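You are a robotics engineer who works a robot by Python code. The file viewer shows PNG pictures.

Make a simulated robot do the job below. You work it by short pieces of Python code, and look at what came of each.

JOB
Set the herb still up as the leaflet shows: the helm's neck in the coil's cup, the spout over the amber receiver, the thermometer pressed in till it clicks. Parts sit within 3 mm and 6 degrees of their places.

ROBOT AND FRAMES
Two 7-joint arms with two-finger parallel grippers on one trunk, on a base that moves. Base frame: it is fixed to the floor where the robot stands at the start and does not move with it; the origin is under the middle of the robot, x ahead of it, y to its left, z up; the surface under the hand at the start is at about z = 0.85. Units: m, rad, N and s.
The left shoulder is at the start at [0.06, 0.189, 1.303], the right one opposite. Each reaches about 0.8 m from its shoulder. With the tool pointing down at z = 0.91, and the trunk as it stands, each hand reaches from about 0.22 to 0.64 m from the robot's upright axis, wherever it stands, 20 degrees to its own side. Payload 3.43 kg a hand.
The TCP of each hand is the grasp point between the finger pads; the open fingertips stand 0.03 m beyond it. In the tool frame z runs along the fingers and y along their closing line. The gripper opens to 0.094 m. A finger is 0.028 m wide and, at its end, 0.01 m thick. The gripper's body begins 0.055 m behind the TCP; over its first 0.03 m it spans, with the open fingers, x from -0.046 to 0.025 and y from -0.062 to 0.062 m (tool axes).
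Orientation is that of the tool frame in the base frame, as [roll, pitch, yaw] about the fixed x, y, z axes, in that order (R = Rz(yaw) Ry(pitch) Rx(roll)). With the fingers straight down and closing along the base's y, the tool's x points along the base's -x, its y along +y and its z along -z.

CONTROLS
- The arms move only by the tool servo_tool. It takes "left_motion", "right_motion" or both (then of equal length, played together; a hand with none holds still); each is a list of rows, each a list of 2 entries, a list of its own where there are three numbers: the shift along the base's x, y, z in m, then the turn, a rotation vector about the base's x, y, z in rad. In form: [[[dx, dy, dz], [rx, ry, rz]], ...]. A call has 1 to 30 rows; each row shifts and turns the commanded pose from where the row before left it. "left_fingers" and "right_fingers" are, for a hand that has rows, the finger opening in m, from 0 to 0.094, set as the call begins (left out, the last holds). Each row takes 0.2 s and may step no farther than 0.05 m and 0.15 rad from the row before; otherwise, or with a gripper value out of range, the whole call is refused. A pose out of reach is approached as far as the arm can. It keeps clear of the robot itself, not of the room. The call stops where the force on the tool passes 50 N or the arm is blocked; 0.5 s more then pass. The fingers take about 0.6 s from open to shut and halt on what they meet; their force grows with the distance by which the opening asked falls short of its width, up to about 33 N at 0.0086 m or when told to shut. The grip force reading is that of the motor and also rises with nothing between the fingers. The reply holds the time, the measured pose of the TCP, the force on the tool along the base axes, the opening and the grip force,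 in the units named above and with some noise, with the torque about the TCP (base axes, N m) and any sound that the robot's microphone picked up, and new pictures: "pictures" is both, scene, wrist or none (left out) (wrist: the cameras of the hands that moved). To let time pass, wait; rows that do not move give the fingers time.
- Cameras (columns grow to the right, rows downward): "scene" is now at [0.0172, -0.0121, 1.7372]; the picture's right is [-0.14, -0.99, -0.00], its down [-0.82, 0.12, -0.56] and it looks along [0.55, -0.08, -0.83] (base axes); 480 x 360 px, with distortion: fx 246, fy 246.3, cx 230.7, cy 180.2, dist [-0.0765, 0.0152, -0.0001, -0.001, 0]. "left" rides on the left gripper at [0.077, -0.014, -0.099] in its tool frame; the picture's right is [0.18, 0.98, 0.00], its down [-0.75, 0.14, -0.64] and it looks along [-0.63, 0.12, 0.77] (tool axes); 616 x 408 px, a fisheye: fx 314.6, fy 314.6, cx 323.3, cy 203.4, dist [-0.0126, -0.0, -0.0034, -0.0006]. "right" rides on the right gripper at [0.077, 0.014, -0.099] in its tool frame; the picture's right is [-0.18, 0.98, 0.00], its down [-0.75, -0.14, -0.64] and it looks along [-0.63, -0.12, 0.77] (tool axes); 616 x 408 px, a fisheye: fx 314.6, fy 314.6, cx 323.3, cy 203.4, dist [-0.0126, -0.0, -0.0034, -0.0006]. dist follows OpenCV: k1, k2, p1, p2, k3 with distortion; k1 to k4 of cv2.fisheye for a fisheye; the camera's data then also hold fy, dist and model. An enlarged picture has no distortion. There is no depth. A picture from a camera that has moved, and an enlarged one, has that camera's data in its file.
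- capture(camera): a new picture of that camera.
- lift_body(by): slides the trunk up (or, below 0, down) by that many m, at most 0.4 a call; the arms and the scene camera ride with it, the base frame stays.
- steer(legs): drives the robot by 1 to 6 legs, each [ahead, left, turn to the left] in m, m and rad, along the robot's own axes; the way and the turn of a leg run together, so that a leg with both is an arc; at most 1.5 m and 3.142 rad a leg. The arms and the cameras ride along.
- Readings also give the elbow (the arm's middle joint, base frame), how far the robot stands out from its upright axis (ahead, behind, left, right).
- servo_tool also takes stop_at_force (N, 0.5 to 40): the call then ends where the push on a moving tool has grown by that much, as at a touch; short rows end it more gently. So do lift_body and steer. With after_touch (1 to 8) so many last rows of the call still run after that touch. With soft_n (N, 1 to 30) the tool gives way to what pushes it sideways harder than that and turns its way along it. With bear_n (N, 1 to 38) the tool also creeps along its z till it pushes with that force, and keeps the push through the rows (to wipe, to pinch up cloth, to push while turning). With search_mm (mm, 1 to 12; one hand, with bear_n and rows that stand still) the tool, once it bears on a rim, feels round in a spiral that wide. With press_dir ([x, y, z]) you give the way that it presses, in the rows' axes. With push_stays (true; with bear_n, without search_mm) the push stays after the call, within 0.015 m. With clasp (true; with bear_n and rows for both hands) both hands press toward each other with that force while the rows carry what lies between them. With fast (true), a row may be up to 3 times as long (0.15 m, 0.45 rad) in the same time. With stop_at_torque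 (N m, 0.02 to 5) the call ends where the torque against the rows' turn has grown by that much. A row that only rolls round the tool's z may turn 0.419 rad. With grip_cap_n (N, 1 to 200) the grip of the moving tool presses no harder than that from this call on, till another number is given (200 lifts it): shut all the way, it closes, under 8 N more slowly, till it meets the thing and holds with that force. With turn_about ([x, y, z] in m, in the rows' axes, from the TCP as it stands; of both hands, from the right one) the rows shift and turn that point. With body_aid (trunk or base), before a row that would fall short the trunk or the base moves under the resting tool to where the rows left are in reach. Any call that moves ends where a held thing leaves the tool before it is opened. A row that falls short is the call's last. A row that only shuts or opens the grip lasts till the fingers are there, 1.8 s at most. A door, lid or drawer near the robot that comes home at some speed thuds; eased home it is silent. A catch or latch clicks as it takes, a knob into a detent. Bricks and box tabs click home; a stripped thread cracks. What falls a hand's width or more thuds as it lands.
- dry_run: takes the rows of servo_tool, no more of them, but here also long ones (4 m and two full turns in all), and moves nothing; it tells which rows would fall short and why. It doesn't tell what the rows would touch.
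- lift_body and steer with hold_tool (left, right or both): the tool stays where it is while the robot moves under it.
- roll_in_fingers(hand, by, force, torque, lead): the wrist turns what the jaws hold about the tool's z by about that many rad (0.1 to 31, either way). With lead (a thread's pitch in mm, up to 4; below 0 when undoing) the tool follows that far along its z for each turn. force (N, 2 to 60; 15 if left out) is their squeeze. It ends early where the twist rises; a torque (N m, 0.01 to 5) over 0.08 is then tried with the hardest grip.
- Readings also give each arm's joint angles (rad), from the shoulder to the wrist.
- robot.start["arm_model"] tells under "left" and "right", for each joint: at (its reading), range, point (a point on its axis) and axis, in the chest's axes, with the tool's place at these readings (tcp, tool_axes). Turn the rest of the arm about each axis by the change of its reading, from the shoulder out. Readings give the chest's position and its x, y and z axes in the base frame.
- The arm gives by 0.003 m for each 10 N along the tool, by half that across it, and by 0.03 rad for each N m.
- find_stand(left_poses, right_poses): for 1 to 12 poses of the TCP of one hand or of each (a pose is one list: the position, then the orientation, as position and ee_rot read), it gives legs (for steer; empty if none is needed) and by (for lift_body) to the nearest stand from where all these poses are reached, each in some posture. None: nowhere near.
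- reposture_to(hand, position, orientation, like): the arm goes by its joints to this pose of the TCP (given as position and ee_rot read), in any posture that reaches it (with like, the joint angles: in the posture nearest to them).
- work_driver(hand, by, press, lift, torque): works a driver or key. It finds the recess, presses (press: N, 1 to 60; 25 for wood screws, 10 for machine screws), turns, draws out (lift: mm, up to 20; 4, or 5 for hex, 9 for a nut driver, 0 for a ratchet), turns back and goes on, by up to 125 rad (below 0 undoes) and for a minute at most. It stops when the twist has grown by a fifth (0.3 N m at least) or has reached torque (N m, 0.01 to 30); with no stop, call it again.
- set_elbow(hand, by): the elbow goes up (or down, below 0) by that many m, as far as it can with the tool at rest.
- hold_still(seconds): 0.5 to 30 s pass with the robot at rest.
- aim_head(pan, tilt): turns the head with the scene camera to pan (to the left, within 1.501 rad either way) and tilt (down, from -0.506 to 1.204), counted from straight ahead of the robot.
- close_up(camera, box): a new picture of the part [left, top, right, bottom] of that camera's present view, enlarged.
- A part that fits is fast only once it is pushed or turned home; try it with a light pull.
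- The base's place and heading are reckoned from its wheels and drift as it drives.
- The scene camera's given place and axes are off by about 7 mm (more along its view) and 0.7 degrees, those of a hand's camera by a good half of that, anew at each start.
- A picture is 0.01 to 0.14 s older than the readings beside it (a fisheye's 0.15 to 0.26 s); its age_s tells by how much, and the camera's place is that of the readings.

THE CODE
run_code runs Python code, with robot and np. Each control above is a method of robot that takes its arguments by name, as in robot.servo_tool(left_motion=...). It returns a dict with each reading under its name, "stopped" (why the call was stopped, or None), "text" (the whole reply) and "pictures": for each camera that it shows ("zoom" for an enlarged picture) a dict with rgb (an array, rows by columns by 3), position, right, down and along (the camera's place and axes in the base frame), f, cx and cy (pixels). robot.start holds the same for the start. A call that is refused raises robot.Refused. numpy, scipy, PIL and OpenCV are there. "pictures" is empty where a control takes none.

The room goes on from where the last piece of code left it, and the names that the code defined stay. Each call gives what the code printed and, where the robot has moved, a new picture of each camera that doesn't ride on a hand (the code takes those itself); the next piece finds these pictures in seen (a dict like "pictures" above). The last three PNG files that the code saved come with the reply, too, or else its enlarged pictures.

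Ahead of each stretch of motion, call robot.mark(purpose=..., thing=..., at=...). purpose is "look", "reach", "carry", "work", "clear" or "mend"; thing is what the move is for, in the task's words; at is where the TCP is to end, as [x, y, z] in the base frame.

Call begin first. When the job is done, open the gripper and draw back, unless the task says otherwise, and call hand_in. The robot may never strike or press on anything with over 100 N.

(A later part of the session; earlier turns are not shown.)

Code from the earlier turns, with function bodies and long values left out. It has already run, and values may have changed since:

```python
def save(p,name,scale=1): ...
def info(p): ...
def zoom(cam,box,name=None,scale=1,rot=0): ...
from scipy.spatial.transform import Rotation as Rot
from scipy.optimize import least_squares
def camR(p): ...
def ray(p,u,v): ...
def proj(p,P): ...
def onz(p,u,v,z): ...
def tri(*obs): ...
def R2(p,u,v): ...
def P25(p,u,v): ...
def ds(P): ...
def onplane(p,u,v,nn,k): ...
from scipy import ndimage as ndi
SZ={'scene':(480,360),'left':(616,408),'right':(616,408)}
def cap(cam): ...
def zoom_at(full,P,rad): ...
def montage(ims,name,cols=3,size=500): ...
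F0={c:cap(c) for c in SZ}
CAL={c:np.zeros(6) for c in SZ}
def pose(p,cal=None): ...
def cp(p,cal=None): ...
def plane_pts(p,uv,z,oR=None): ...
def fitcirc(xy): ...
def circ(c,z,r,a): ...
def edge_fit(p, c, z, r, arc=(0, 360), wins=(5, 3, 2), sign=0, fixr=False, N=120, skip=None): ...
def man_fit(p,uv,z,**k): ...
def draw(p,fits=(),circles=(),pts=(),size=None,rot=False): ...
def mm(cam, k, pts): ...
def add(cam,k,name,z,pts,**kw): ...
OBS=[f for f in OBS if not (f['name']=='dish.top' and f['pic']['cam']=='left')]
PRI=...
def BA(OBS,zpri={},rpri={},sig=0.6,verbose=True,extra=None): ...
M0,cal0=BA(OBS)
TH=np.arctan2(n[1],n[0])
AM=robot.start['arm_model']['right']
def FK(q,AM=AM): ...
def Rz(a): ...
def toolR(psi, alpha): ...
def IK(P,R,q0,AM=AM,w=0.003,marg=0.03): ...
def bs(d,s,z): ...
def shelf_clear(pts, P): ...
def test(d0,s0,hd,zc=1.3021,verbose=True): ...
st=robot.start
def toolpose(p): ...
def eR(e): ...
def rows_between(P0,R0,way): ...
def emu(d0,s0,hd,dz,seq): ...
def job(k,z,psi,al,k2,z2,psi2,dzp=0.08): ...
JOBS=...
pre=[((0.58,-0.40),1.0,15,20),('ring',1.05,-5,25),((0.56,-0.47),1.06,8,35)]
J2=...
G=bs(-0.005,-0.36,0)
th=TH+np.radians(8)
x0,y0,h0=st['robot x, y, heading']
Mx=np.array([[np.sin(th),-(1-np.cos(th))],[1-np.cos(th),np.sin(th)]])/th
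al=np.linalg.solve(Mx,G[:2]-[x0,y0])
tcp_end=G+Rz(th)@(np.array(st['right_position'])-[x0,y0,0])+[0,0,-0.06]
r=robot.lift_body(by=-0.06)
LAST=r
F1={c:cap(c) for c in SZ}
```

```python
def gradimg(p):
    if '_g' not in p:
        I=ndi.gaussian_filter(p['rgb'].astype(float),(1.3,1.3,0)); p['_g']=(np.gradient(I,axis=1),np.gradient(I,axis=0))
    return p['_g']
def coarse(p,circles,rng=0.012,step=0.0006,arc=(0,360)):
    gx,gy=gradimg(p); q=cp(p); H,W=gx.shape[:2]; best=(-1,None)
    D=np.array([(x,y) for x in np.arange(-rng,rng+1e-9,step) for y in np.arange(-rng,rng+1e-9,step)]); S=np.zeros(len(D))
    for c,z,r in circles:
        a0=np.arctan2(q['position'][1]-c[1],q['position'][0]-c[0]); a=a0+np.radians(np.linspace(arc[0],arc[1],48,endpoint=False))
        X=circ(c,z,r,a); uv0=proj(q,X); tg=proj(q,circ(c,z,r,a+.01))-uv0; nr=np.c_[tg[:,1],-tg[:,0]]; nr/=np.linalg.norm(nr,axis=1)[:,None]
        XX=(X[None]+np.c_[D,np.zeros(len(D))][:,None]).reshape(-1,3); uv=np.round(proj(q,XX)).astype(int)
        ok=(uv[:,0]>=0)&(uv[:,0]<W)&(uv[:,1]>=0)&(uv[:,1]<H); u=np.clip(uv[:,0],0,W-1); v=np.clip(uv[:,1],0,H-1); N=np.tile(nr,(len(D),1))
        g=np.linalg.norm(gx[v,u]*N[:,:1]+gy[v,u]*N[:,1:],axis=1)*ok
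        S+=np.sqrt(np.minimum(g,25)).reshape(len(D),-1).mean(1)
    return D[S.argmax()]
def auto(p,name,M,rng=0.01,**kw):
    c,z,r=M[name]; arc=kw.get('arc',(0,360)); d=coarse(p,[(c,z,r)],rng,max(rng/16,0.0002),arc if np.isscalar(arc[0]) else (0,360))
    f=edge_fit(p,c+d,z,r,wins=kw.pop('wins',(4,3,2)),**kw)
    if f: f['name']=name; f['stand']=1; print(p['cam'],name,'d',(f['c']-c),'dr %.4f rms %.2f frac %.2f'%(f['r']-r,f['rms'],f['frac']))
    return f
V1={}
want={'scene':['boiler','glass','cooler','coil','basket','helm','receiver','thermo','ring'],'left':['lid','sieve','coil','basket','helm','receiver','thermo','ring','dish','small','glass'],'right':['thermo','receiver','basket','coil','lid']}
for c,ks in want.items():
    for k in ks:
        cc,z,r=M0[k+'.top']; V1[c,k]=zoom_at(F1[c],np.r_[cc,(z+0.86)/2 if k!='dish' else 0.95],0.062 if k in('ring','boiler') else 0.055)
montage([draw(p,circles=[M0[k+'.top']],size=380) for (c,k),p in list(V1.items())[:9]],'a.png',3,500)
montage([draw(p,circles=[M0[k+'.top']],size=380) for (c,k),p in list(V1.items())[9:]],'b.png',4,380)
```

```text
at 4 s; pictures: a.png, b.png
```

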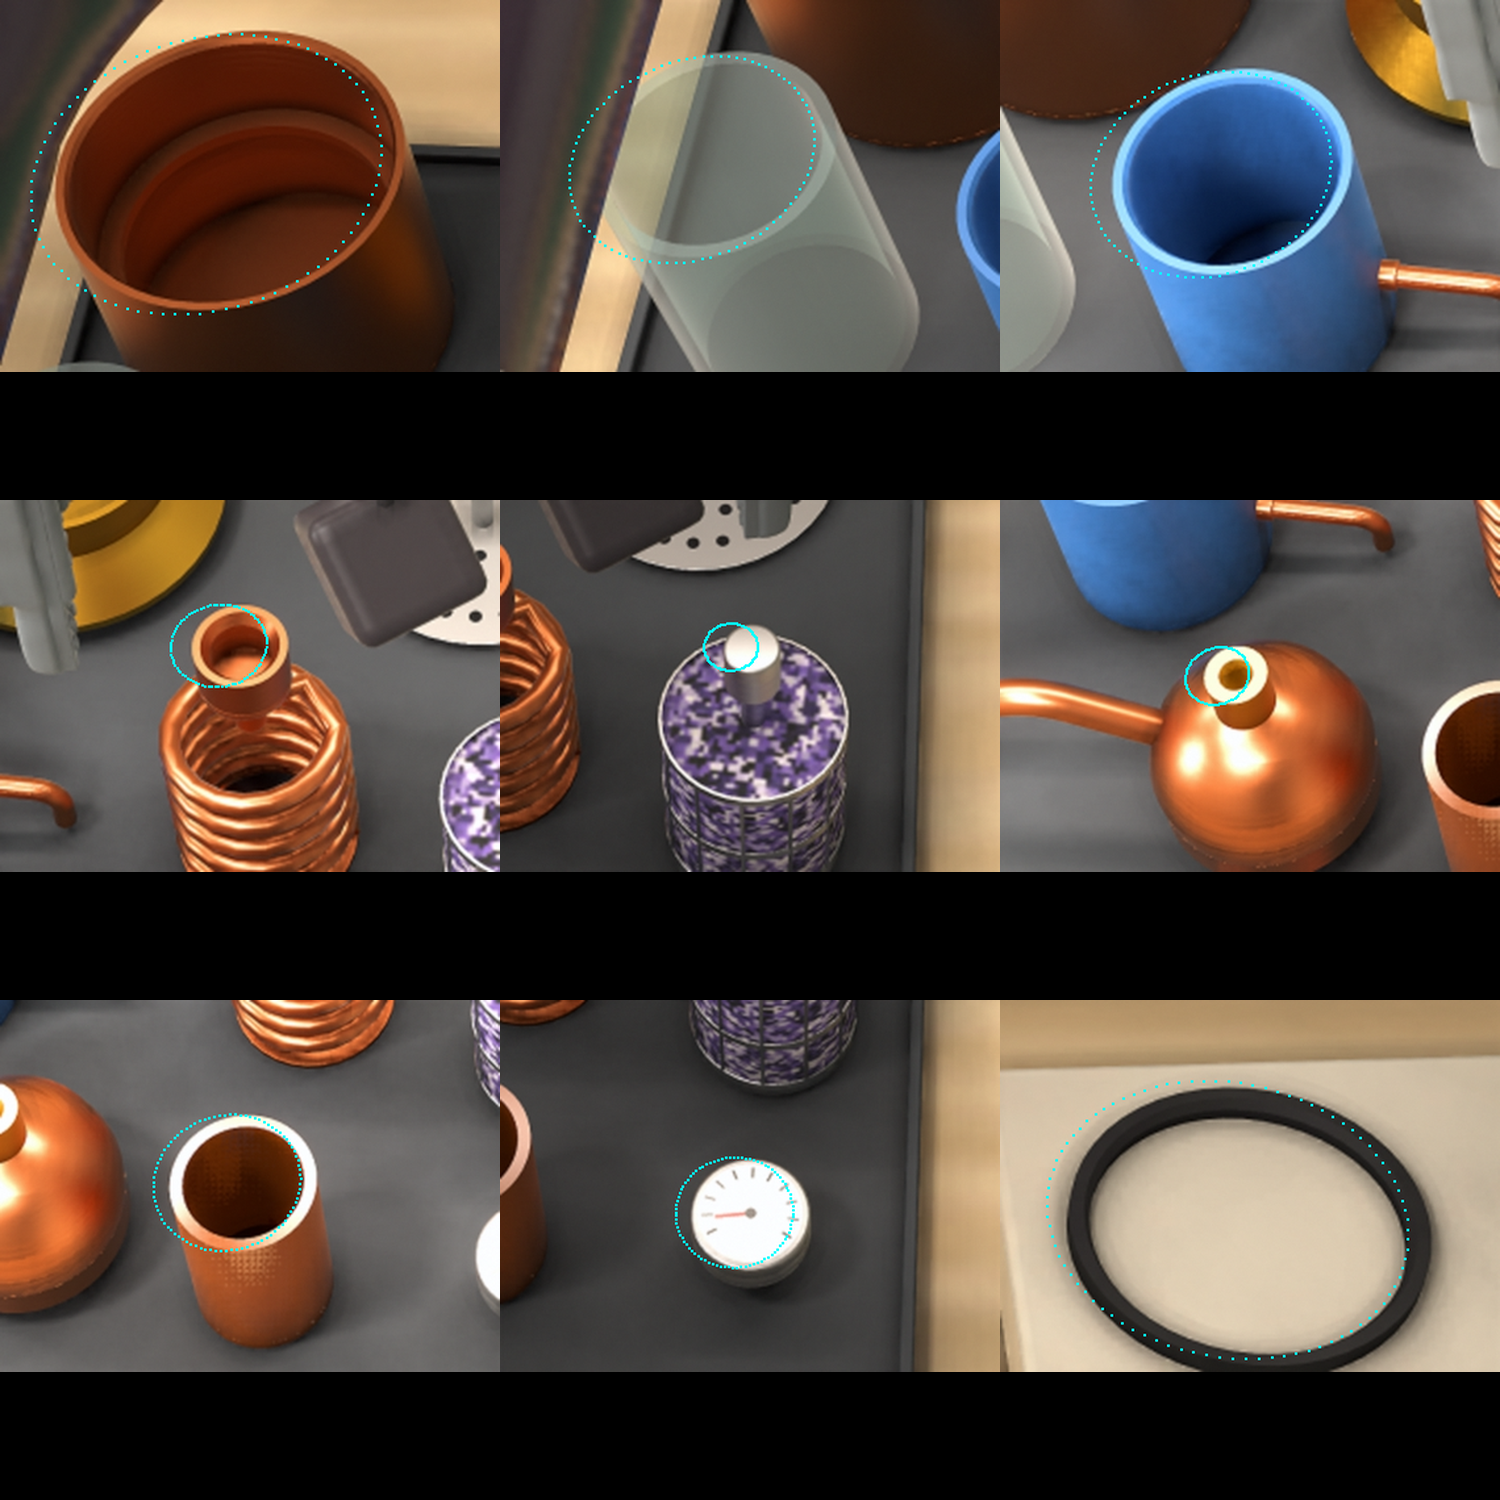

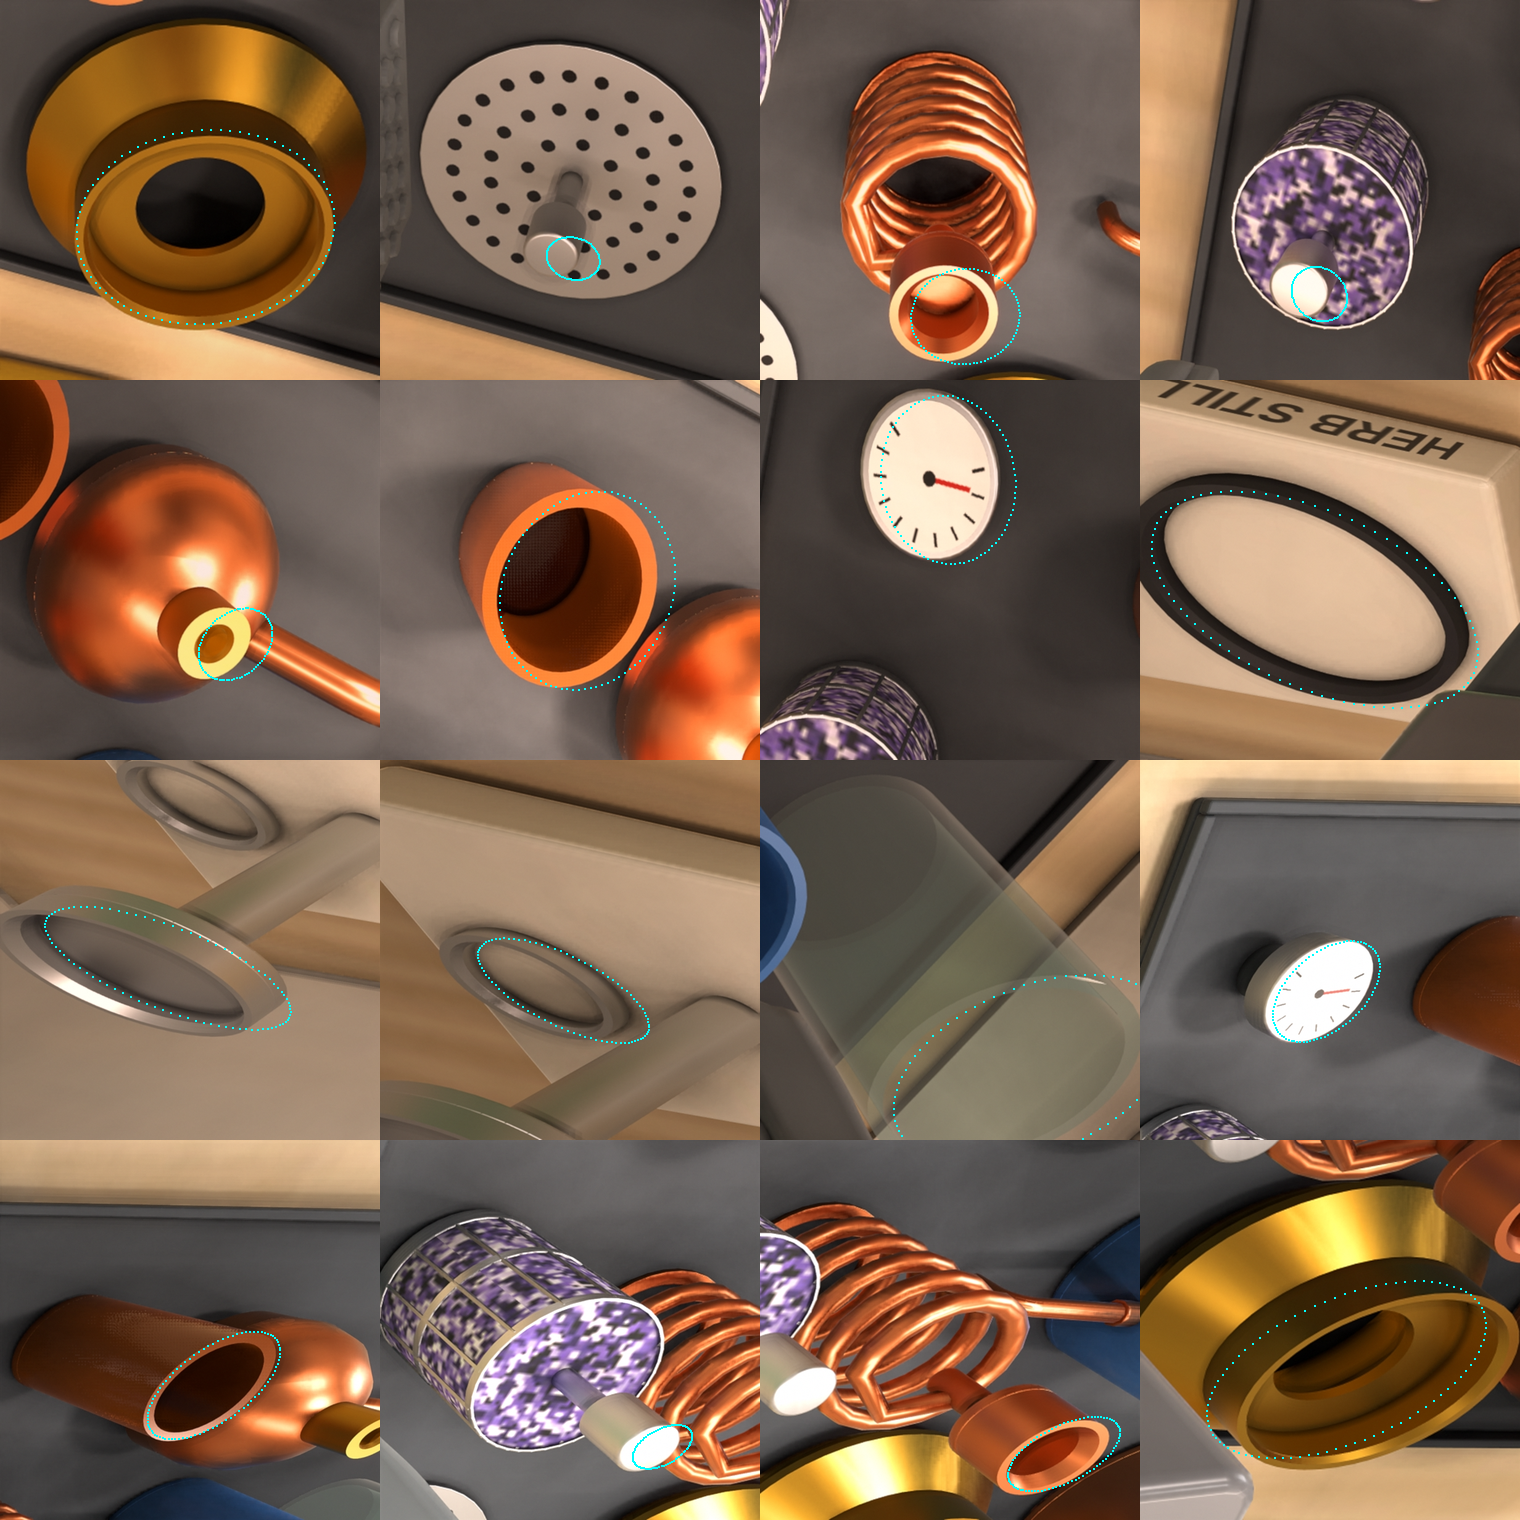

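```python
new=[]
for (c,k),p in V1.items():
    if k in('dish','small','ring') or (c,k)==('right','lid'): continue
    f=auto(p,k+'.top',M0,0.010)
    if f and f['frac']>0.45: new.append(f)
new.append(auto(V1['left','sieve'],'sieve.disc',M0,0.01))
def mp(p,pts,cell,size=380):
    s=max(p['rgb'].shape[:2])/size; return (np.array(pts,float)-[cell[0]*size,cell[1]*size]+0.5)*s-0.5
def man(p,name,z,pts,cell,size=380,**kw):
    f=man_fit(p,mp(p,pts,cell,size),z,**kw); f['name']=name; f['stand']=1; print(p['cam'],name,f['c'],round(f['r'],4),round(f['rms'],2),round(f['frac'],2)); return f
new.append(man(V1['right','lid'],'lid.top',0.893,[(1236,1435),(1300,1350),(1470,1292),(1518,1320),(1300,1468),(1440,1420)],(3,3)))
new.append(man(V1['scene','ring'],'ring.top',0.884,[(1068,1205),(1120,1118),(1235,1087),(1350,1122),(1431,1235)],(2,2),500,arc=(95,265)))
new.append(man(V1['left','ring'],'ring.top',0.884,[(1150,595),(1230,665),(1380,703),(1455,680),(1469,635)],(3,1),arc=(100,260)))
new.append(man(V1['left','dish'],'dish.top',0.96,[(1,925),(40,905),(130,920),(265,1008),(215,1037),(70,995)],(0,2),arc=(85,275)))
new.append(man(V1['left','small'],'small.top',0.88,[(440,957),(470,995),(540,1030),(600,1038),(625,1020)],(1,2),arc=(85,275)))
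montage([draw(f['pic'],[f],size=300) for f in new],'a.png',6,300)
```

```text
scene boiler.top d [ 0.0029 -0.0053] dr 0.0000 rms 0.31 frac 0.97
scene glass.top d [ 0.0028 -0.0045] dr -0.0000 rms 0.37 frac 0.73
scene cooler.top d [ 0.0022 -0.0045] dr 0.0000 rms 0.25 frac 0.99
scene coil.top d [ 0.0012 -0.0047] dr 0.0000 rms 0.19 frac 1.00
scene basket.top d [ 0.0009 -0.0048] dr -0.0001 rms 0.50 frac 0.93
scene helm.top d [ 0.0015 -0.0043] dr 0.0000 rms 0.23 frac 1.00
scene receiver.top d [ 0.001  -0.0039] dr -0.0000 rms 0.27 frac 0.99
scene thermo.top d [ 0.0005 -0.004 ] dr -0.0001 rms 0.43 frac 0.93
left lid.top d [0.0018 0.0008] dr 0.0002 rms 0.33 frac 0.98
left sieve.top d [ 0.0018 -0.0054] dr -0.0001 rms 0.49 frac 0.78
left coil.top d [ 0.0019 -0.0045] dr 0.0000 rms 0.19 frac 1.00
left basket.top d [ 0.0017 -0.0044] dr 0.0001 rms 0.54 frac 0.70
left helm.top d [ 0.0025 -0.0044] dr -0.0001 rms 0.19 frac 0.97
left receiver.top d [ 0.0018 -0.0038] dr -0.0000 rms 0.17 frac 1.00
left thermo.top d [ 0.0013 -0.0043] dr 0.0001 rms 0.46 frac 0.85
left glass.top d [ 0.0033 -0.0056] dr -0.0002 rms 0.35 frac 0.62
right thermo.top d [ 0.0004 -0.0026] dr 0.0001 rms 0.30 frac 1.00
right receiver.top d [ 0.0007 -0.0014] dr 0.0001 rms 0.17 frac 0.98
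right basket.top d [ 0.0011 -0.0032] dr 0.0003 rms 0.48 frac 0.91
right coil.top d [ 0.0014 -0.002 ] dr 0.0001 rms 0.19 frac 1.00
left sieve.disc d [ 0.002  -0.0056] dr -0.0000 rms 0.45 frac 1.00
right lid.top [ 0.5894 -0.0641] 0.0334 0.29 0.95
scene ring.top [ 0.7928 -0.379 ] 0.0522 0.24 1.0
left ring.top [ 0.7951 -0.3798] 0.0524 0.25 0.78
left dish.top [ 0.8524 -0.5035] 0.0356 0.49 0.59
left small.top [ 0.8516 -0.5539] 0.0258 0.56 0.72
at 4 s; pictures: a.png
```

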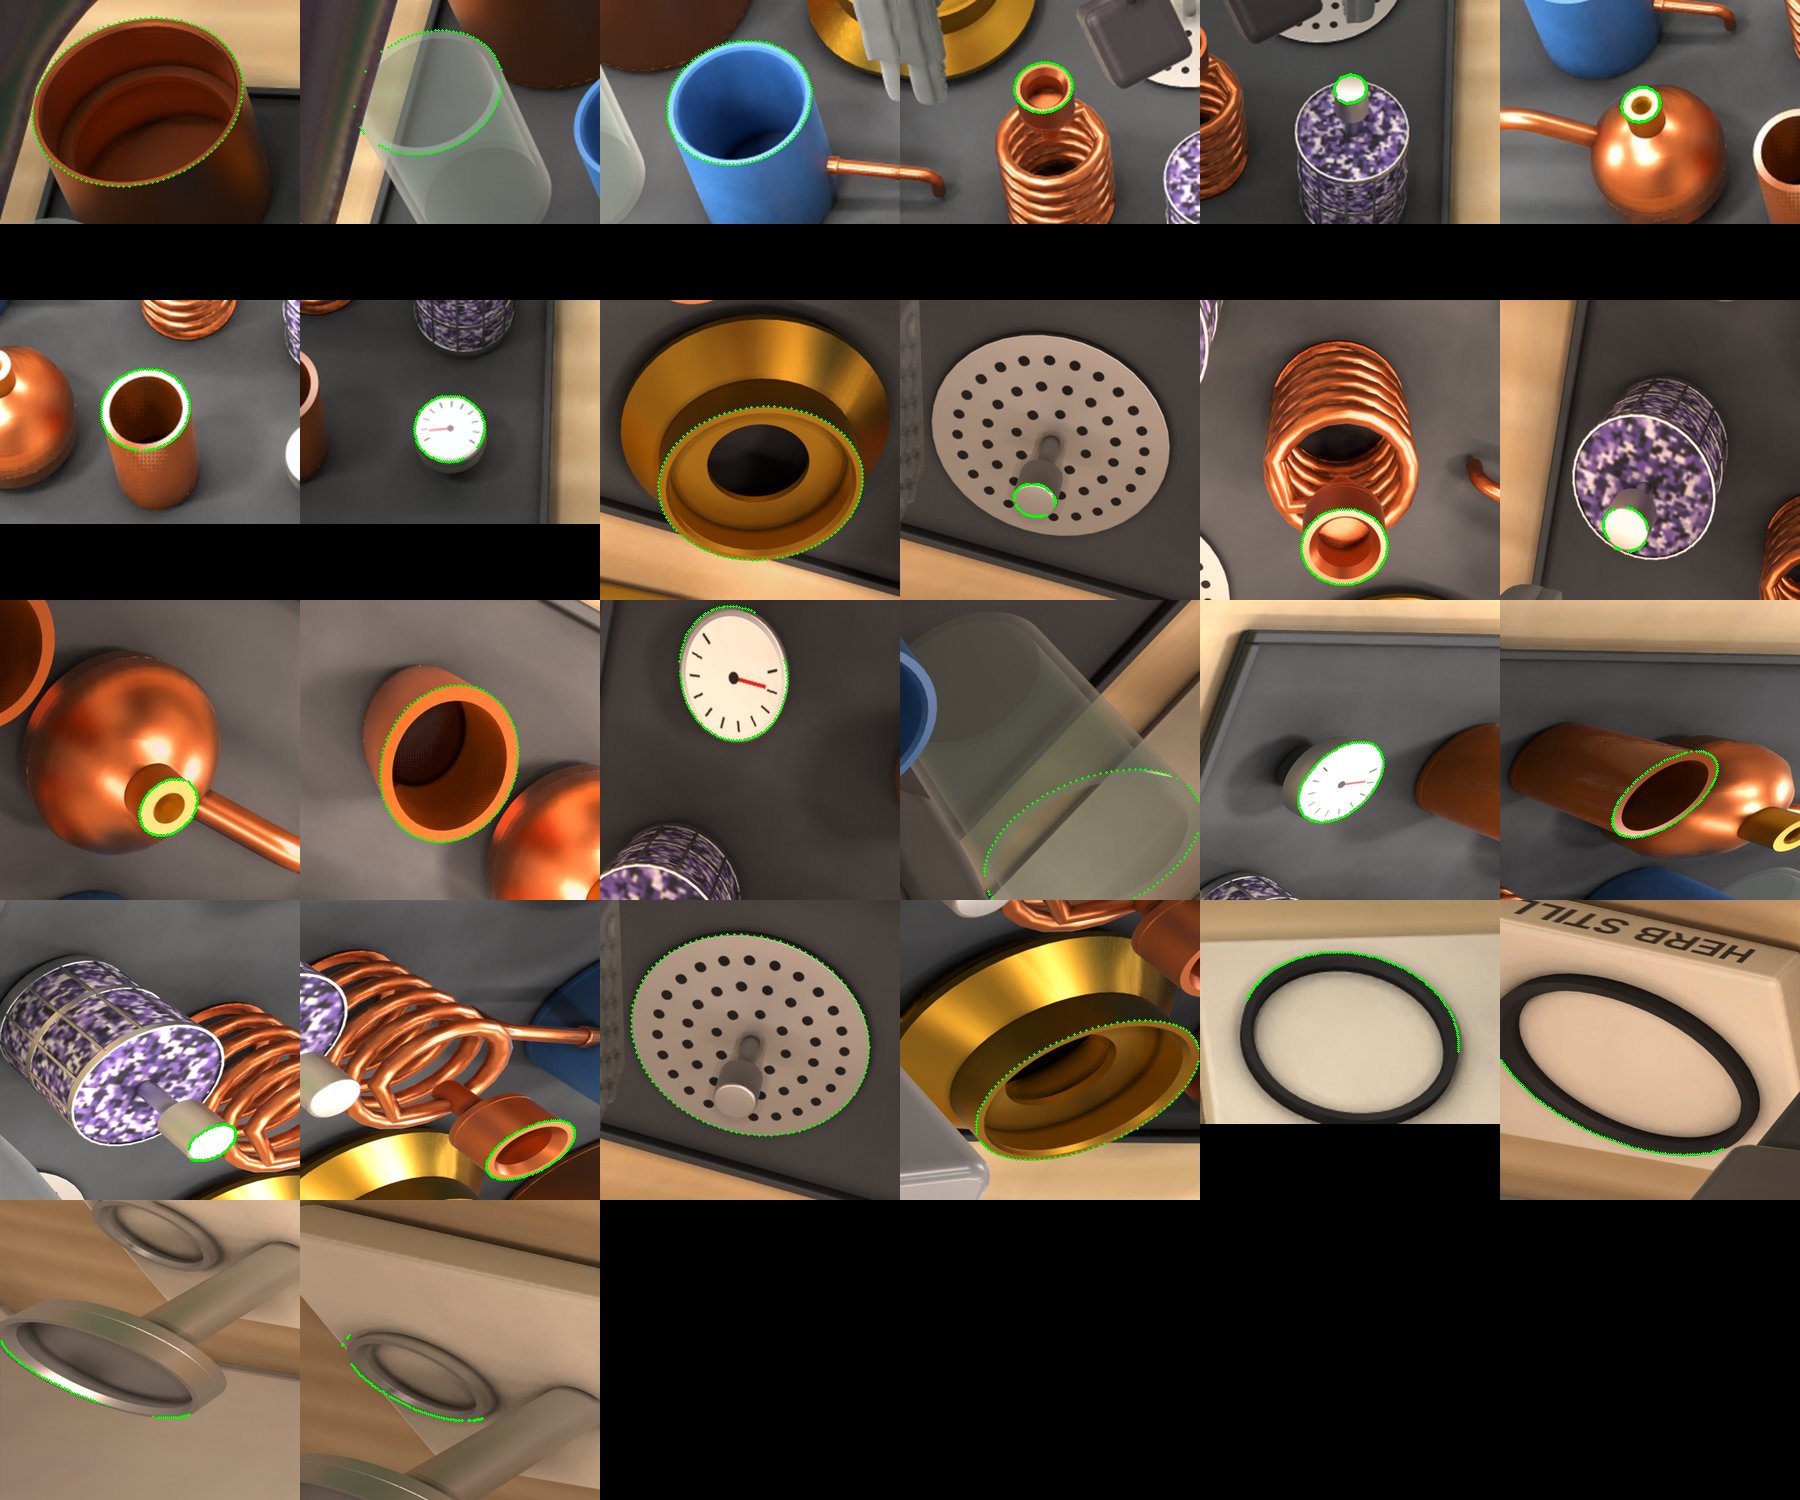

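```python
from scipy.sparse import lil_matrix
OBS+=new
ODO=np.zeros(3)
def vkey(p): return (p['cam'],)+tuple(np.round(p['position'],3))
def BA(OBS,zpri={},rpri={},sig=0.6,verbose=True,vp=(0.0003,0.0007),M=None):
    global ODO,VC
    names=sorted({f['name'] for f in OBS}); objs=sorted({n.split('.')[0] for n in names}); cams=list(SZ); views=sorted({vkey(f['pic']) for f in OBS})
    x0=[CAL[c] for c in cams]+[ODO]
    for o in objs: x0.append(np.median([f['c'] for f in OBS if f['name'].split('.')[0]==o],0))
    for n in names: x0.append([np.median([f['z'] for f in OBS if f['name']==n]),np.median([f['r'] for f in OBS if f['name']==n])])
    x0.append(np.zeros(6*len(views)))
    x0=np.concatenate(x0); io=21; ic=io+2*len(objs); iv=ic+2*len(names)
    idx=[]
    for f in OBS:
        p=f['pic']; k=6*cams.index(p['cam']); j=io+2*objs.index(f['name'].split('.')[0]); i=ic+2*names.index(f['name']); v=iv+6*views.index(vkey(p))
        idx.append(np.r_[k:k+6,18:21,j:j+2,i:i+2,v:v+6])
    def one(f,y):
        p=f['pic']; o,R=pose(p,y[:6]+y[13:19]); uv=f['uv'][::3]
        if f['stand']==0: Q=Rz(y[8]); o=Q@o+[y[6],y[7],0]; R=Q@R
        m=len(uv); r=np.linalg.norm(plane_pts(p,np.r_[uv,uv+[.1,0],uv+[0,.1]],y[11],(o,R))[:,:2]-y[9:11],axis=1)
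        return (r[:m]-y[12])/(np.hypot(r[m:2*m]-r[:m],r[2*m:]-r[:m])*10)
    mu=x0.copy(); sg=np.full(len(x0),1.0); mu[:21]=0; sg[:18]=np.concatenate([PRI[c] for c in cams]); sg[18:21]=0.02
    sg[iv:]=np.tile([vp[0]]*3+[vp[1]]*3,len(views))
    for m_,n_ in enumerate(names):
        i=ic+2*m_; mu[i],sg[i]=zpri.get(n_,(x0[i],0.03))
        if n_ in rpri: mu[i+1],sg[i+1]=rpri[n_]
    x=x0.copy()
    for it in range(12):
        H=np.diag(1/sg**2); g=(x-mu)/sg**2
        for f,ix in zip(OBS,idx):
            y=x[ix]; e=one(f,y); J=np.array([(one(f,y+1e-6*np.eye(19)[k])-e)/1e-6 for k in range(19)]).T
            s_=f.get('sig',sig); w=8/len(e)/s_**2/(1+(e/(2.5*s_))**2)
            H[np.ix_(ix,ix)]+=J.T@(J*w[:,None]); g[ix]+=J.T@(w*e)
        dx=-np.linalg.solve(H,g); x+=dx
        if abs(dx).max()<5e-6: break
    sd=np.sqrt(np.diag(np.linalg.inv(H))); M={}
    for n_ in names:
        j=io+2*objs.index(n_.split('.')[0]); i=ic+2*names.index(n_); M[n_]=(x[j:j+2].copy(),x[i],x[i+1])
        if verbose: print(n_.ljust(14),x[j:j+2],'z %.4f r %.4f'%(x[i],x[i+1]),'sd',sd[j:j+2],sd[i].round(4))
    for k,c in enumerate(cams): CAL[c]=x[6*k:6*k+6].copy()
    ODO=x[18:21].copy(); VC={v:x[iv+6*k:iv+6*k+6] for k,v in enumerate(views)}
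    if verbose:
        for k,c in enumerate(cams): print(c,CAL[c],sd[6*k:6*k+6])
        print('odo',ODO,'view corr max',np.abs(x[iv:].reshape(-1,6)).max(0))
        print('bad',[(f['pic']['cam'][0],f['stand'],f['name'],round(float(np.sqrt(np.mean(one(f,x[ix])**2))),1)) for f,ix in zip(OBS,idx) if np.sqrt(np.mean(one(f,x[ix])**2))>0.9])
    return M
M=BA(OBS)
```

```text
basket.top     [ 0.5011 -0.23  ] z 0.9534 r 0.0066 sd [0.0028 0.0021] 0.0033
boiler.top     [0.5625 0.0453] z 0.9308 r 0.0448 sd [0.003  0.0029] 0.0034
coil.top       [ 0.5039 -0.1561] z 0.9539 r 0.0115 sd [0.0028 0.0023] 0.0033
cooler.top     [ 0.4797 -0.0441] z 0.9309 r 0.0289 sd [0.0029 0.0025] 0.0034
dish.top       [ 0.8259 -0.4888] z 0.9709 r 0.0339 sd [0.0035 0.0026] 0.0033
glass.top      [0.4618 0.0388] z 0.9459 r 0.0289 sd [0.0029 0.0028] 0.0034
helm.top       [ 0.4146 -0.1012] z 0.9309 r 0.0080 sd [0.0028 0.0024] 0.0034
lid.top        [ 0.5872 -0.0698] z 0.8961 r 0.0329 sd [0.003  0.0025] 0.0035
receiver.top   [ 0.4152 -0.1702] z 0.9240 r 0.0189 sd [0.0027 0.0022] 0.0034
ring.top       [ 0.7904 -0.3784] z 0.8866 r 0.0518 sd [0.0034 0.0024] 0.0035
sieve.disc     [ 0.6118 -0.1837] z 0.8592 r 0.0404 sd [0.003  0.0023] 0.0035
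sieve.top      [ 0.6118 -0.1837] z 0.8936 r 0.0065 sd [0.003  0.0023] 0.0035
small.top      [ 0.8407 -0.5467] z 0.8859 r 0.0245 sd [0.0036 0.0027] 0.0035
thermo.top     [ 0.4307 -0.2433] z 0.8859 r 0.0155 sd [0.0027 0.0021] 0.0035
scene [-0.      0.001  -0.0047  0.0179  0.0053  0.005 ] [0.0021 0.0019 0.0048 0.0009 0.0018 0.0025]
left [ 0.0005 -0.0032  0.0012  0.0029 -0.0043  0.0059] [0.002  0.0019 0.0037 0.0009 0.002  0.0023]
right [ 0.0003  0.0031  0.0022  0.0128  0.0082 -0.0035] [0.002  0.0019 0.0038 0.0009 0.002  0.0023]
odo [ 0.0033 -0.0025 -0.0068] view corr max [0.0001 0.0002 0.0002 0.0006 0.0009 0.0007]
bad [('s', 0, 'sieve.top', 0.9), ('r', 0, 'sieve.top', 1.1), ('s', 0, 'basket.top', 1.1), ('l', 0, 'basket.top', 1.2), ('r', 1, 'basket.top', 1.1), ('l', 1, 'dish.top', 1.0), ('l', 1, 'small.top', 2.3)]
at 4 s; pictures: none, as the robot has not moved
```

```python
r=robot.capture(camera='right'); print(r.keys()); print(r['text'])
tA=zoom('right',[190,140,250,210],'a.png',2,180); tA['cam']='right'
tB=zoom('right',[405,105,470,185],'b.png',2,180); tB['cam']='right'
print(info(tA),info(tB))
```

```text
dict_keys(['stopped', 'text', 'taken', 'pictures'])
taken
{'position': [0.4064, -0.4823, 1.1722], 'right': [-0.2191, 0.9757, 0.0014], 'down': [0.7486, 0.1672, 0.6416], 'along': [0.6258, 0.1416, -0.7671], 'f': 2297.9, 'cx': 1108.6, 'cy': 533.2, 'age_s': 0.204, 'cam': 'right'} {'position': [0.4064, -0.4823, 1.1722], 'right': [-0.2191, 0.9757, 0.0014], 'down': [0.7486, 0.1672, 0.6416], 'along': [0.6258, 0.1416, -0.7671], 'f': 2108.2, 'cx': -526.2, 'cy': 742.0, 'age_s': 0.204, 'cam': 'right'}
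at 4 s; pictures: a.png, b.png
```

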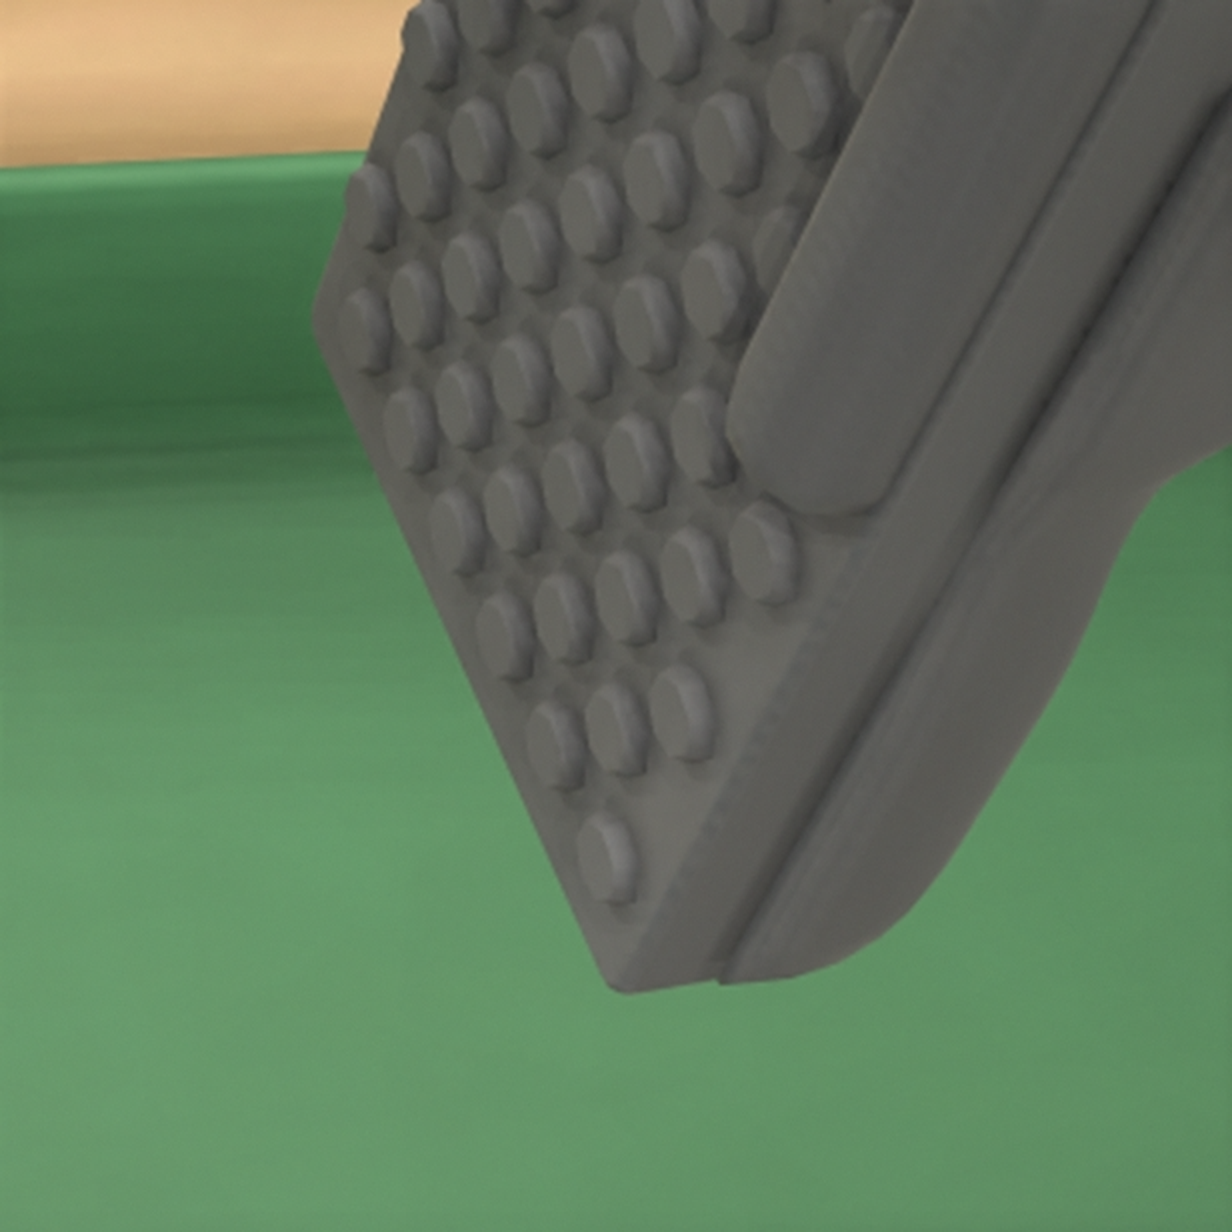

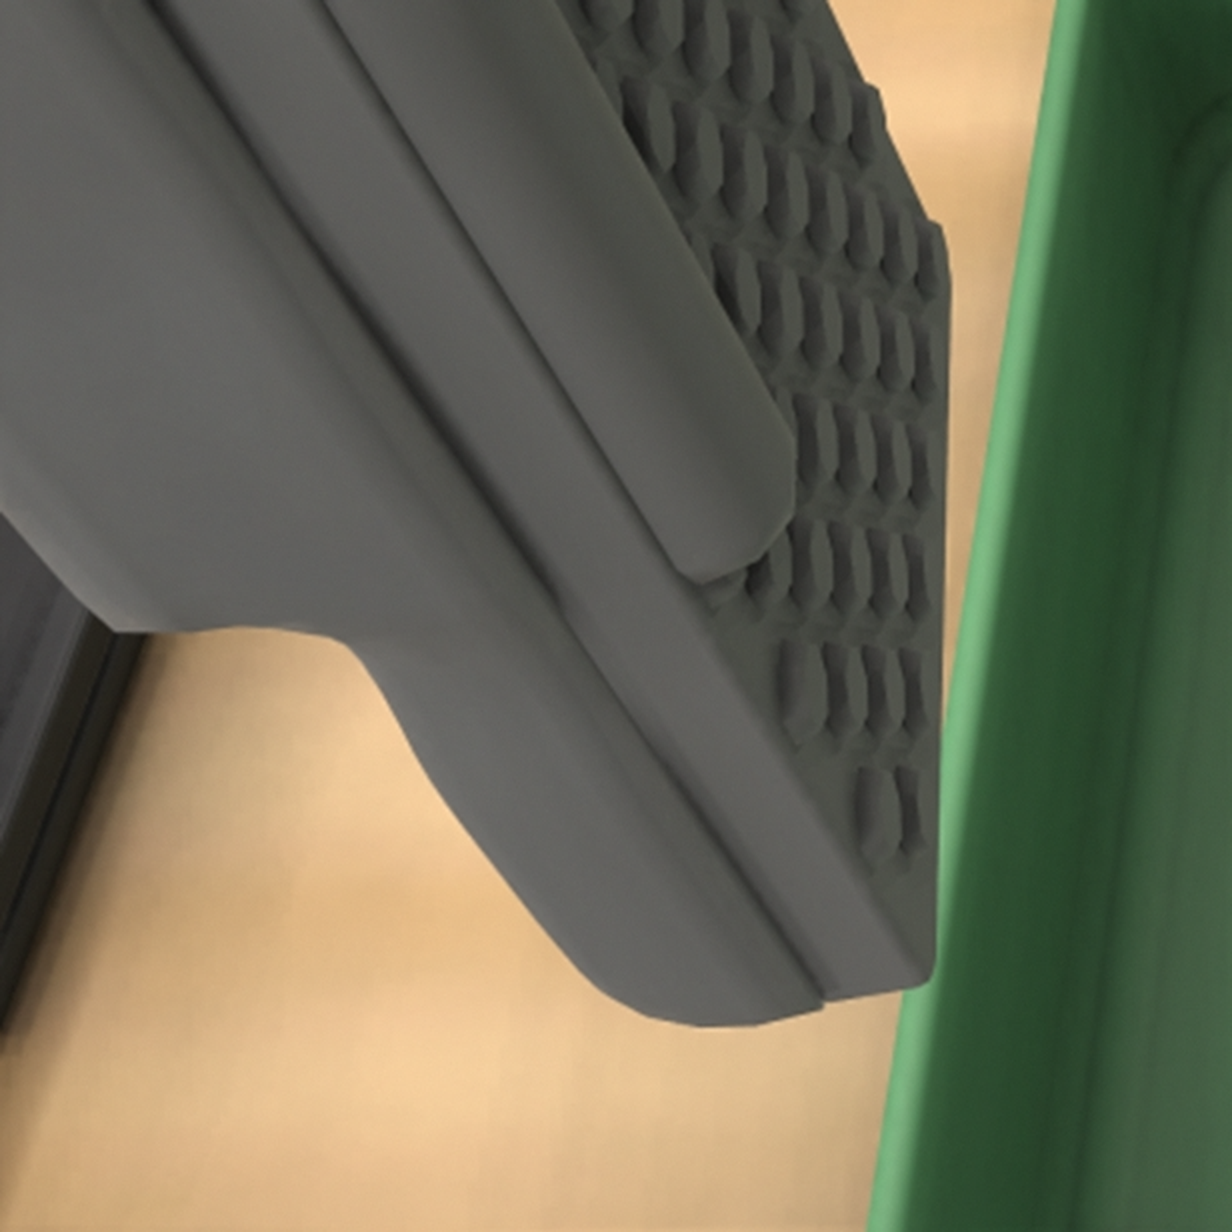

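```python
rel=[]
for rr,FF in((st,F0),(LAST,F1)):
    Rt=eR(rr['right_ee_rot']); p=FF['right']; rel.append((Rt.T@(np.array(p['position'])-rr['right_position']),Rt.T@camR(p))); print(rel[-1][0],rel[-1][1].T.ravel())
CPOS=np.mean([a for a,b in rel],0); CROT=Rot.from_matrix([b for a,b in rel]).mean().as_matrix()
def tool_ray(p,u,v,cal=None):
    cal=CAL['right'] if cal is None else cal
    o=CPOS+CROT@cal[:3]; d=CROT@Rot.from_rotvec(cal[3:]).as_matrix()@np.array([(u-p['cx'])/p['f'],(v-p['cy'])/p['f'],1]); return o,d
obsF=[(R2(tA,610,993),-1,1),(R2(tA,311,320),-1,-1),(R2(tB,937,983),1,1),(R2(tB,950,262),1,-1)]
for q,sy,sx in obsF:
    o,d=tool_ray(*q); print(o+d*(0.03-o[2])/d[2], o+d*(sy*0.047-o[1])/d[1])
def fres(x,yy):
    cal=np.r_[x[:3],CAL['right'][3:]+x[4:7]]; out=[]
    for q,sy,sx in obsF:
        o,d=tool_ray(*q,cal); X=np.array([sx*x[3],sy*yy,0.03]); d/=np.linalg.norm(d); out.append(np.cross(X-o,d)/0.0001)
    return np.r_[np.concatenate(out),x[4:7]/[.001,.002,.0023]]
for yy in(0.047,0.048,0.049):
    s=least_squares(fres,[0,0,0,0.014,0,0,0],args=(yy,),x_scale=.001); print(yy,s.x,round(s.cost,2))
print(CAL['right'])
```

```text
[ 0.0779  0.0143 -0.0981] [-0.1856  0.9826 -0.0001 -0.754  -0.1424 -0.6413 -0.6302 -0.1189  0.7673]
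[ 0.0777  0.0148 -0.0985] [-0.1846  0.9828 -0.0002 -0.7524 -0.1415 -0.6433 -0.6323 -0.1186  0.7656]
[ 0.0128 -0.0474  0.03  ] [ 0.0132 -0.047   0.0292]
[-0.0142 -0.0475  0.03  ] [-0.0135 -0.047   0.0289]
[0.0129 0.0472 0.03  ] [0.0132 0.047  0.0293]
[-0.0145  0.0473  0.03  ] [-0.0138  0.047   0.0289]
0.047 [ 0.0003  0.0023  0.0028  0.0135  0.0001 -0.0004 -0.0011] 2.29
0.048 [ 0.0003  0.0028 -0.0004  0.0138  0.0001 -0.0004 -0.0011] 2.38
0.049 [ 0.0003  0.0033 -0.0035  0.0141  0.0001 -0.0004 -0.0011] 2.48
[ 0.0003  0.0031  0.0022  0.0128  0.0082 -0.0035]
at 4 s; pictures: none, as the robot has not moved
```

```python
from scipy.interpolate import PchipInterpolator, CubicSpline
TH+=ODO[2]; THd=np.degrees(TH); n=np.array([np.cos(TH),np.sin(TH),0]); t=np.array([-np.sin(TH),np.cos(TH),0]); print(THd)
RELS=list(rel)
def cur(side='right'): return np.array(LAST[side+'_position']),eR(LAST[side+'_ee_rot'])
def tool_from_cam(p):
    Rt=camR(p)@CROT.T; return np.array(p['position'])-Rt@CPOS,Rt
def psialpha(R,psi_hint=0):
    y=R[:,1]; psi=np.degrees(np.arctan2(-y[0],y[1])); psi+=360*np.round((psi_hint-psi)/360)
    zl=Rz(-np.radians(psi))@R[:,2]; return psi,np.degrees(np.arctan2(zl[0],-zl[2]))
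def make_path(P0,R0,way,vmax=0.04,wmax=0.11,nrows=None,ramp=3.0):
    # way: list of (P, psi, alpha), base frame, degrees. Smooth path with eased ends.
    ps,al=psialpha(R0,way[0][1]); K=np.array([np.r_[P0,ps,al]]+[np.r_[P,a,b] for P,a,b in way])
    E0=Rot.from_matrix(R0@toolR(ps,al).T).as_rotvec()
    cost=lambda D:np.maximum(np.linalg.norm(D[:,:3],axis=1)/vmax,np.radians(np.hypot(D[:,3],D[:,4]))/wmax)
    u=np.r_[0,np.cumsum(np.maximum(cost(np.diff(K,axis=0)),1e-3))]
    f=PchipInterpolator(u,K) if len(K)>2 else (lambda x:K[0]+np.outer(np.atleast_1d(x)/u[-1],K[1]-K[0]))
    uu=np.linspace(0,u[-1],600); L=np.r_[0,np.cumsum(cost(np.diff(f(uu),axis=0)))]
    N=nrows or int(max(2,np.ceil(L[-1]+min(ramp,2*np.sqrt(L[-1])))))
    k=np.arange(N)+0.5; v=np.minimum(1,np.minimum(k,N-k)/ramp); s=np.cumsum(v)/v.sum()
    X=f(np.interp(s*L[-1],L,uu))
    return [(x[:3],Rot.from_rotvec(E0*(1-si)).as_matrix()@toolR(x[3],x[4])) for x,si in zip(X,s)]
def chest(): return np.array(LAST['chest position']),Rot.from_matrix(np.array(LAST['chest axes']).T).as_matrix()
def shoulder():
    C,Rc=chest(); return C+Rc@np.array(AM['point'][1])
def az(P): 
    d=np.array(P[:2])-shoulder()[:2]; return float(np.degrees(np.arctan2(d[1],d[0])))
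def arm_pts(q=None):
    C,Rc=chest(); q=LAST['right_joint angles'] if q is None else q; P,R,pts=FK(np.array(q)); return pts@Rc.T+C,Rc@P+C
def clear_now(q=None):
    W,P=arm_pts(q); best=9
    for a,b,r in [(W[3],W[4],0.055),(W[4],W[5],0.042),(W[5],W[5]+(P-W[5])*0.7,0.045)]:
        for u in np.linspace(0,1,15):
            X=a+(b-a)*u; best=min(best,np.hypot(max(0,0.568-X@n),max(0,1.385-X[2],X[2]-1.43))-r)
    return round(best,3)
def dry(**k): return robot.dry_run(**k)['text'].replace('; with body_aid the robot looks for a place from which the rows are in reach','')
def rep(r):
    print('t',r['t'],'stopped',r['stopped'],'P',r['right_position'],'psi/al',np.round(psialpha(eR(r['right_ee_rot'])),1),'F',r['right_ft_force'],'T',r['right_torque'],'w',r['right_gripper_width'],'g',r['right_finger_force'],'q',r['right_joint angles'],'shelf',clear_now(),'chest z',r['chest position'][2])
    std=('t:','left_','right_','trunk','robot x','stands','chest','head')
    ex=[l for l in r['text'].split('\n') if not l.startswith(std)]
    if ex: print('   ',ex)
def servo(**k):
    global LAST,FR,CPOS,CROT,TP,TR
    r=robot.servo_tool(**k); LAST=r; rep(r); FR=cap('right')
    Rt=eR(r['right_ee_rot']); RELS.append((Rt.T@(np.array(FR['position'])-r['right_position']),Rt.T@camR(FR)))
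    CPOS=np.mean([a for a,b in RELS],0); CROT=Rot.from_matrix([b for a,b in RELS]).mean().as_matrix(); TP,TR=tool_from_cam(FR)
    return r
TP,TR=tool_from_cam(F1['right'])
def plan(way,**k):
    return rows_between(TP,TR,make_path(TP,TR,way,**k))
def C3(name,dz=0): return np.r_[M[name][0],M[name][1]+dz]
def tcp_for_tip(tip,psi,al,back=0.03): return np.array(tip)-toolR(psi,al)[:,2]*back
print('shoulder',ds(shoulder()),'az boiler',az(C3('boiler.top')),np.linalg.norm((C3('boiler.top')-shoulder())[:2]),'az ring',az(C3('ring.top')),np.linalg.norm((C3('ring.top')-shoulder())[:2]))
psiB,alB=az(C3('boiler.top')),22
gB=tcp_for_tip(C3('boiler.top',-0.017)+Rz(np.radians(psiB))@[0.004,0,0],psiB,alB)
preB=gB+[0,0,0.06]-Rz(np.radians(psiB))@[0.015,0,0]
pathR=make_path(TP,TR,[(bs(0.47,-0.40,1.06),THd+18,10),(preB+[0,0,0.02]-Rz(np.radians(psiB))@[0.07,0,0],psiB-3,20),(preB,psiB,alB)],vmax=0.035); N=len(pathR)
rowsR=rows_between(TP,TR,pathR)
PL,RL=cur('left'); parkL=bs(0.36,0.06,1.14)
pathL=make_path(PL,RL,[(bs(0.40,-0.12,1.11),THd+12,12),(parkL,THd+15,25)],nrows=N-4); rowsL=rows_between(PL,RL,pathL)+[[[0,0,0],[0,0,0]]]*4
print(N,dry(right_motion=rowsR,left_motion=rowsL))
print(dry(right_motion=rowsR+[[(gB-preB).tolist(),[0,0,0]]],left_motion=rowsL+[[[0,0,0],[0,0,0]]]))
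```

```text
15.827995016100543
shoulder [ 0.0775 -0.5305  1.2432] az boiler 57.29464560338464 0.6353085507693556 az ring 10.986222016340049 0.5817778083694105
19 every row is in reach
every row is in reach
at 4 s; pictures: scene
```

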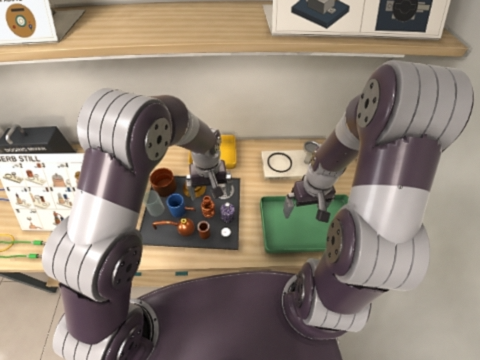

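```python
robot.mark(purpose='reach',thing='boiler',at=gB.tolist())
r=servo(right_motion=rowsR,left_motion=rowsL,right_fingers=0.094)
print(TP-preB, r['left_position'],r['left_joint angles'])
save(FR,'a.png',2); FL=cap('left'); save(FL,'b.png',2)
```

```text
t 8.8 stopped None P [0.5507, 0.0282, 1.0014] psi/al [57.3 21.9] F [0.5, 0.3, 0.8] T [-0.01, 0.01, 0.01] w 0.0939 g 0.0 q [-0.595, 1.121, 0.099, 1.025, -0.002, 0.515, 0.003] shelf 0.154 chest z 1.2435
    ["left joints allow a turn about the tool's z of: [2.269, -4.014]", "right joints allow a turn about the tool's z of: [2.967, -2.967]"]
[-0.0001  0.0029  0.0002] [0.3296, 0.1554, 1.1402] [0.536, 0.112, 0.38, 2.012, 0.646, 0.286, -1.0]
at 9 s; pictures: scene, a.png, b.png
```

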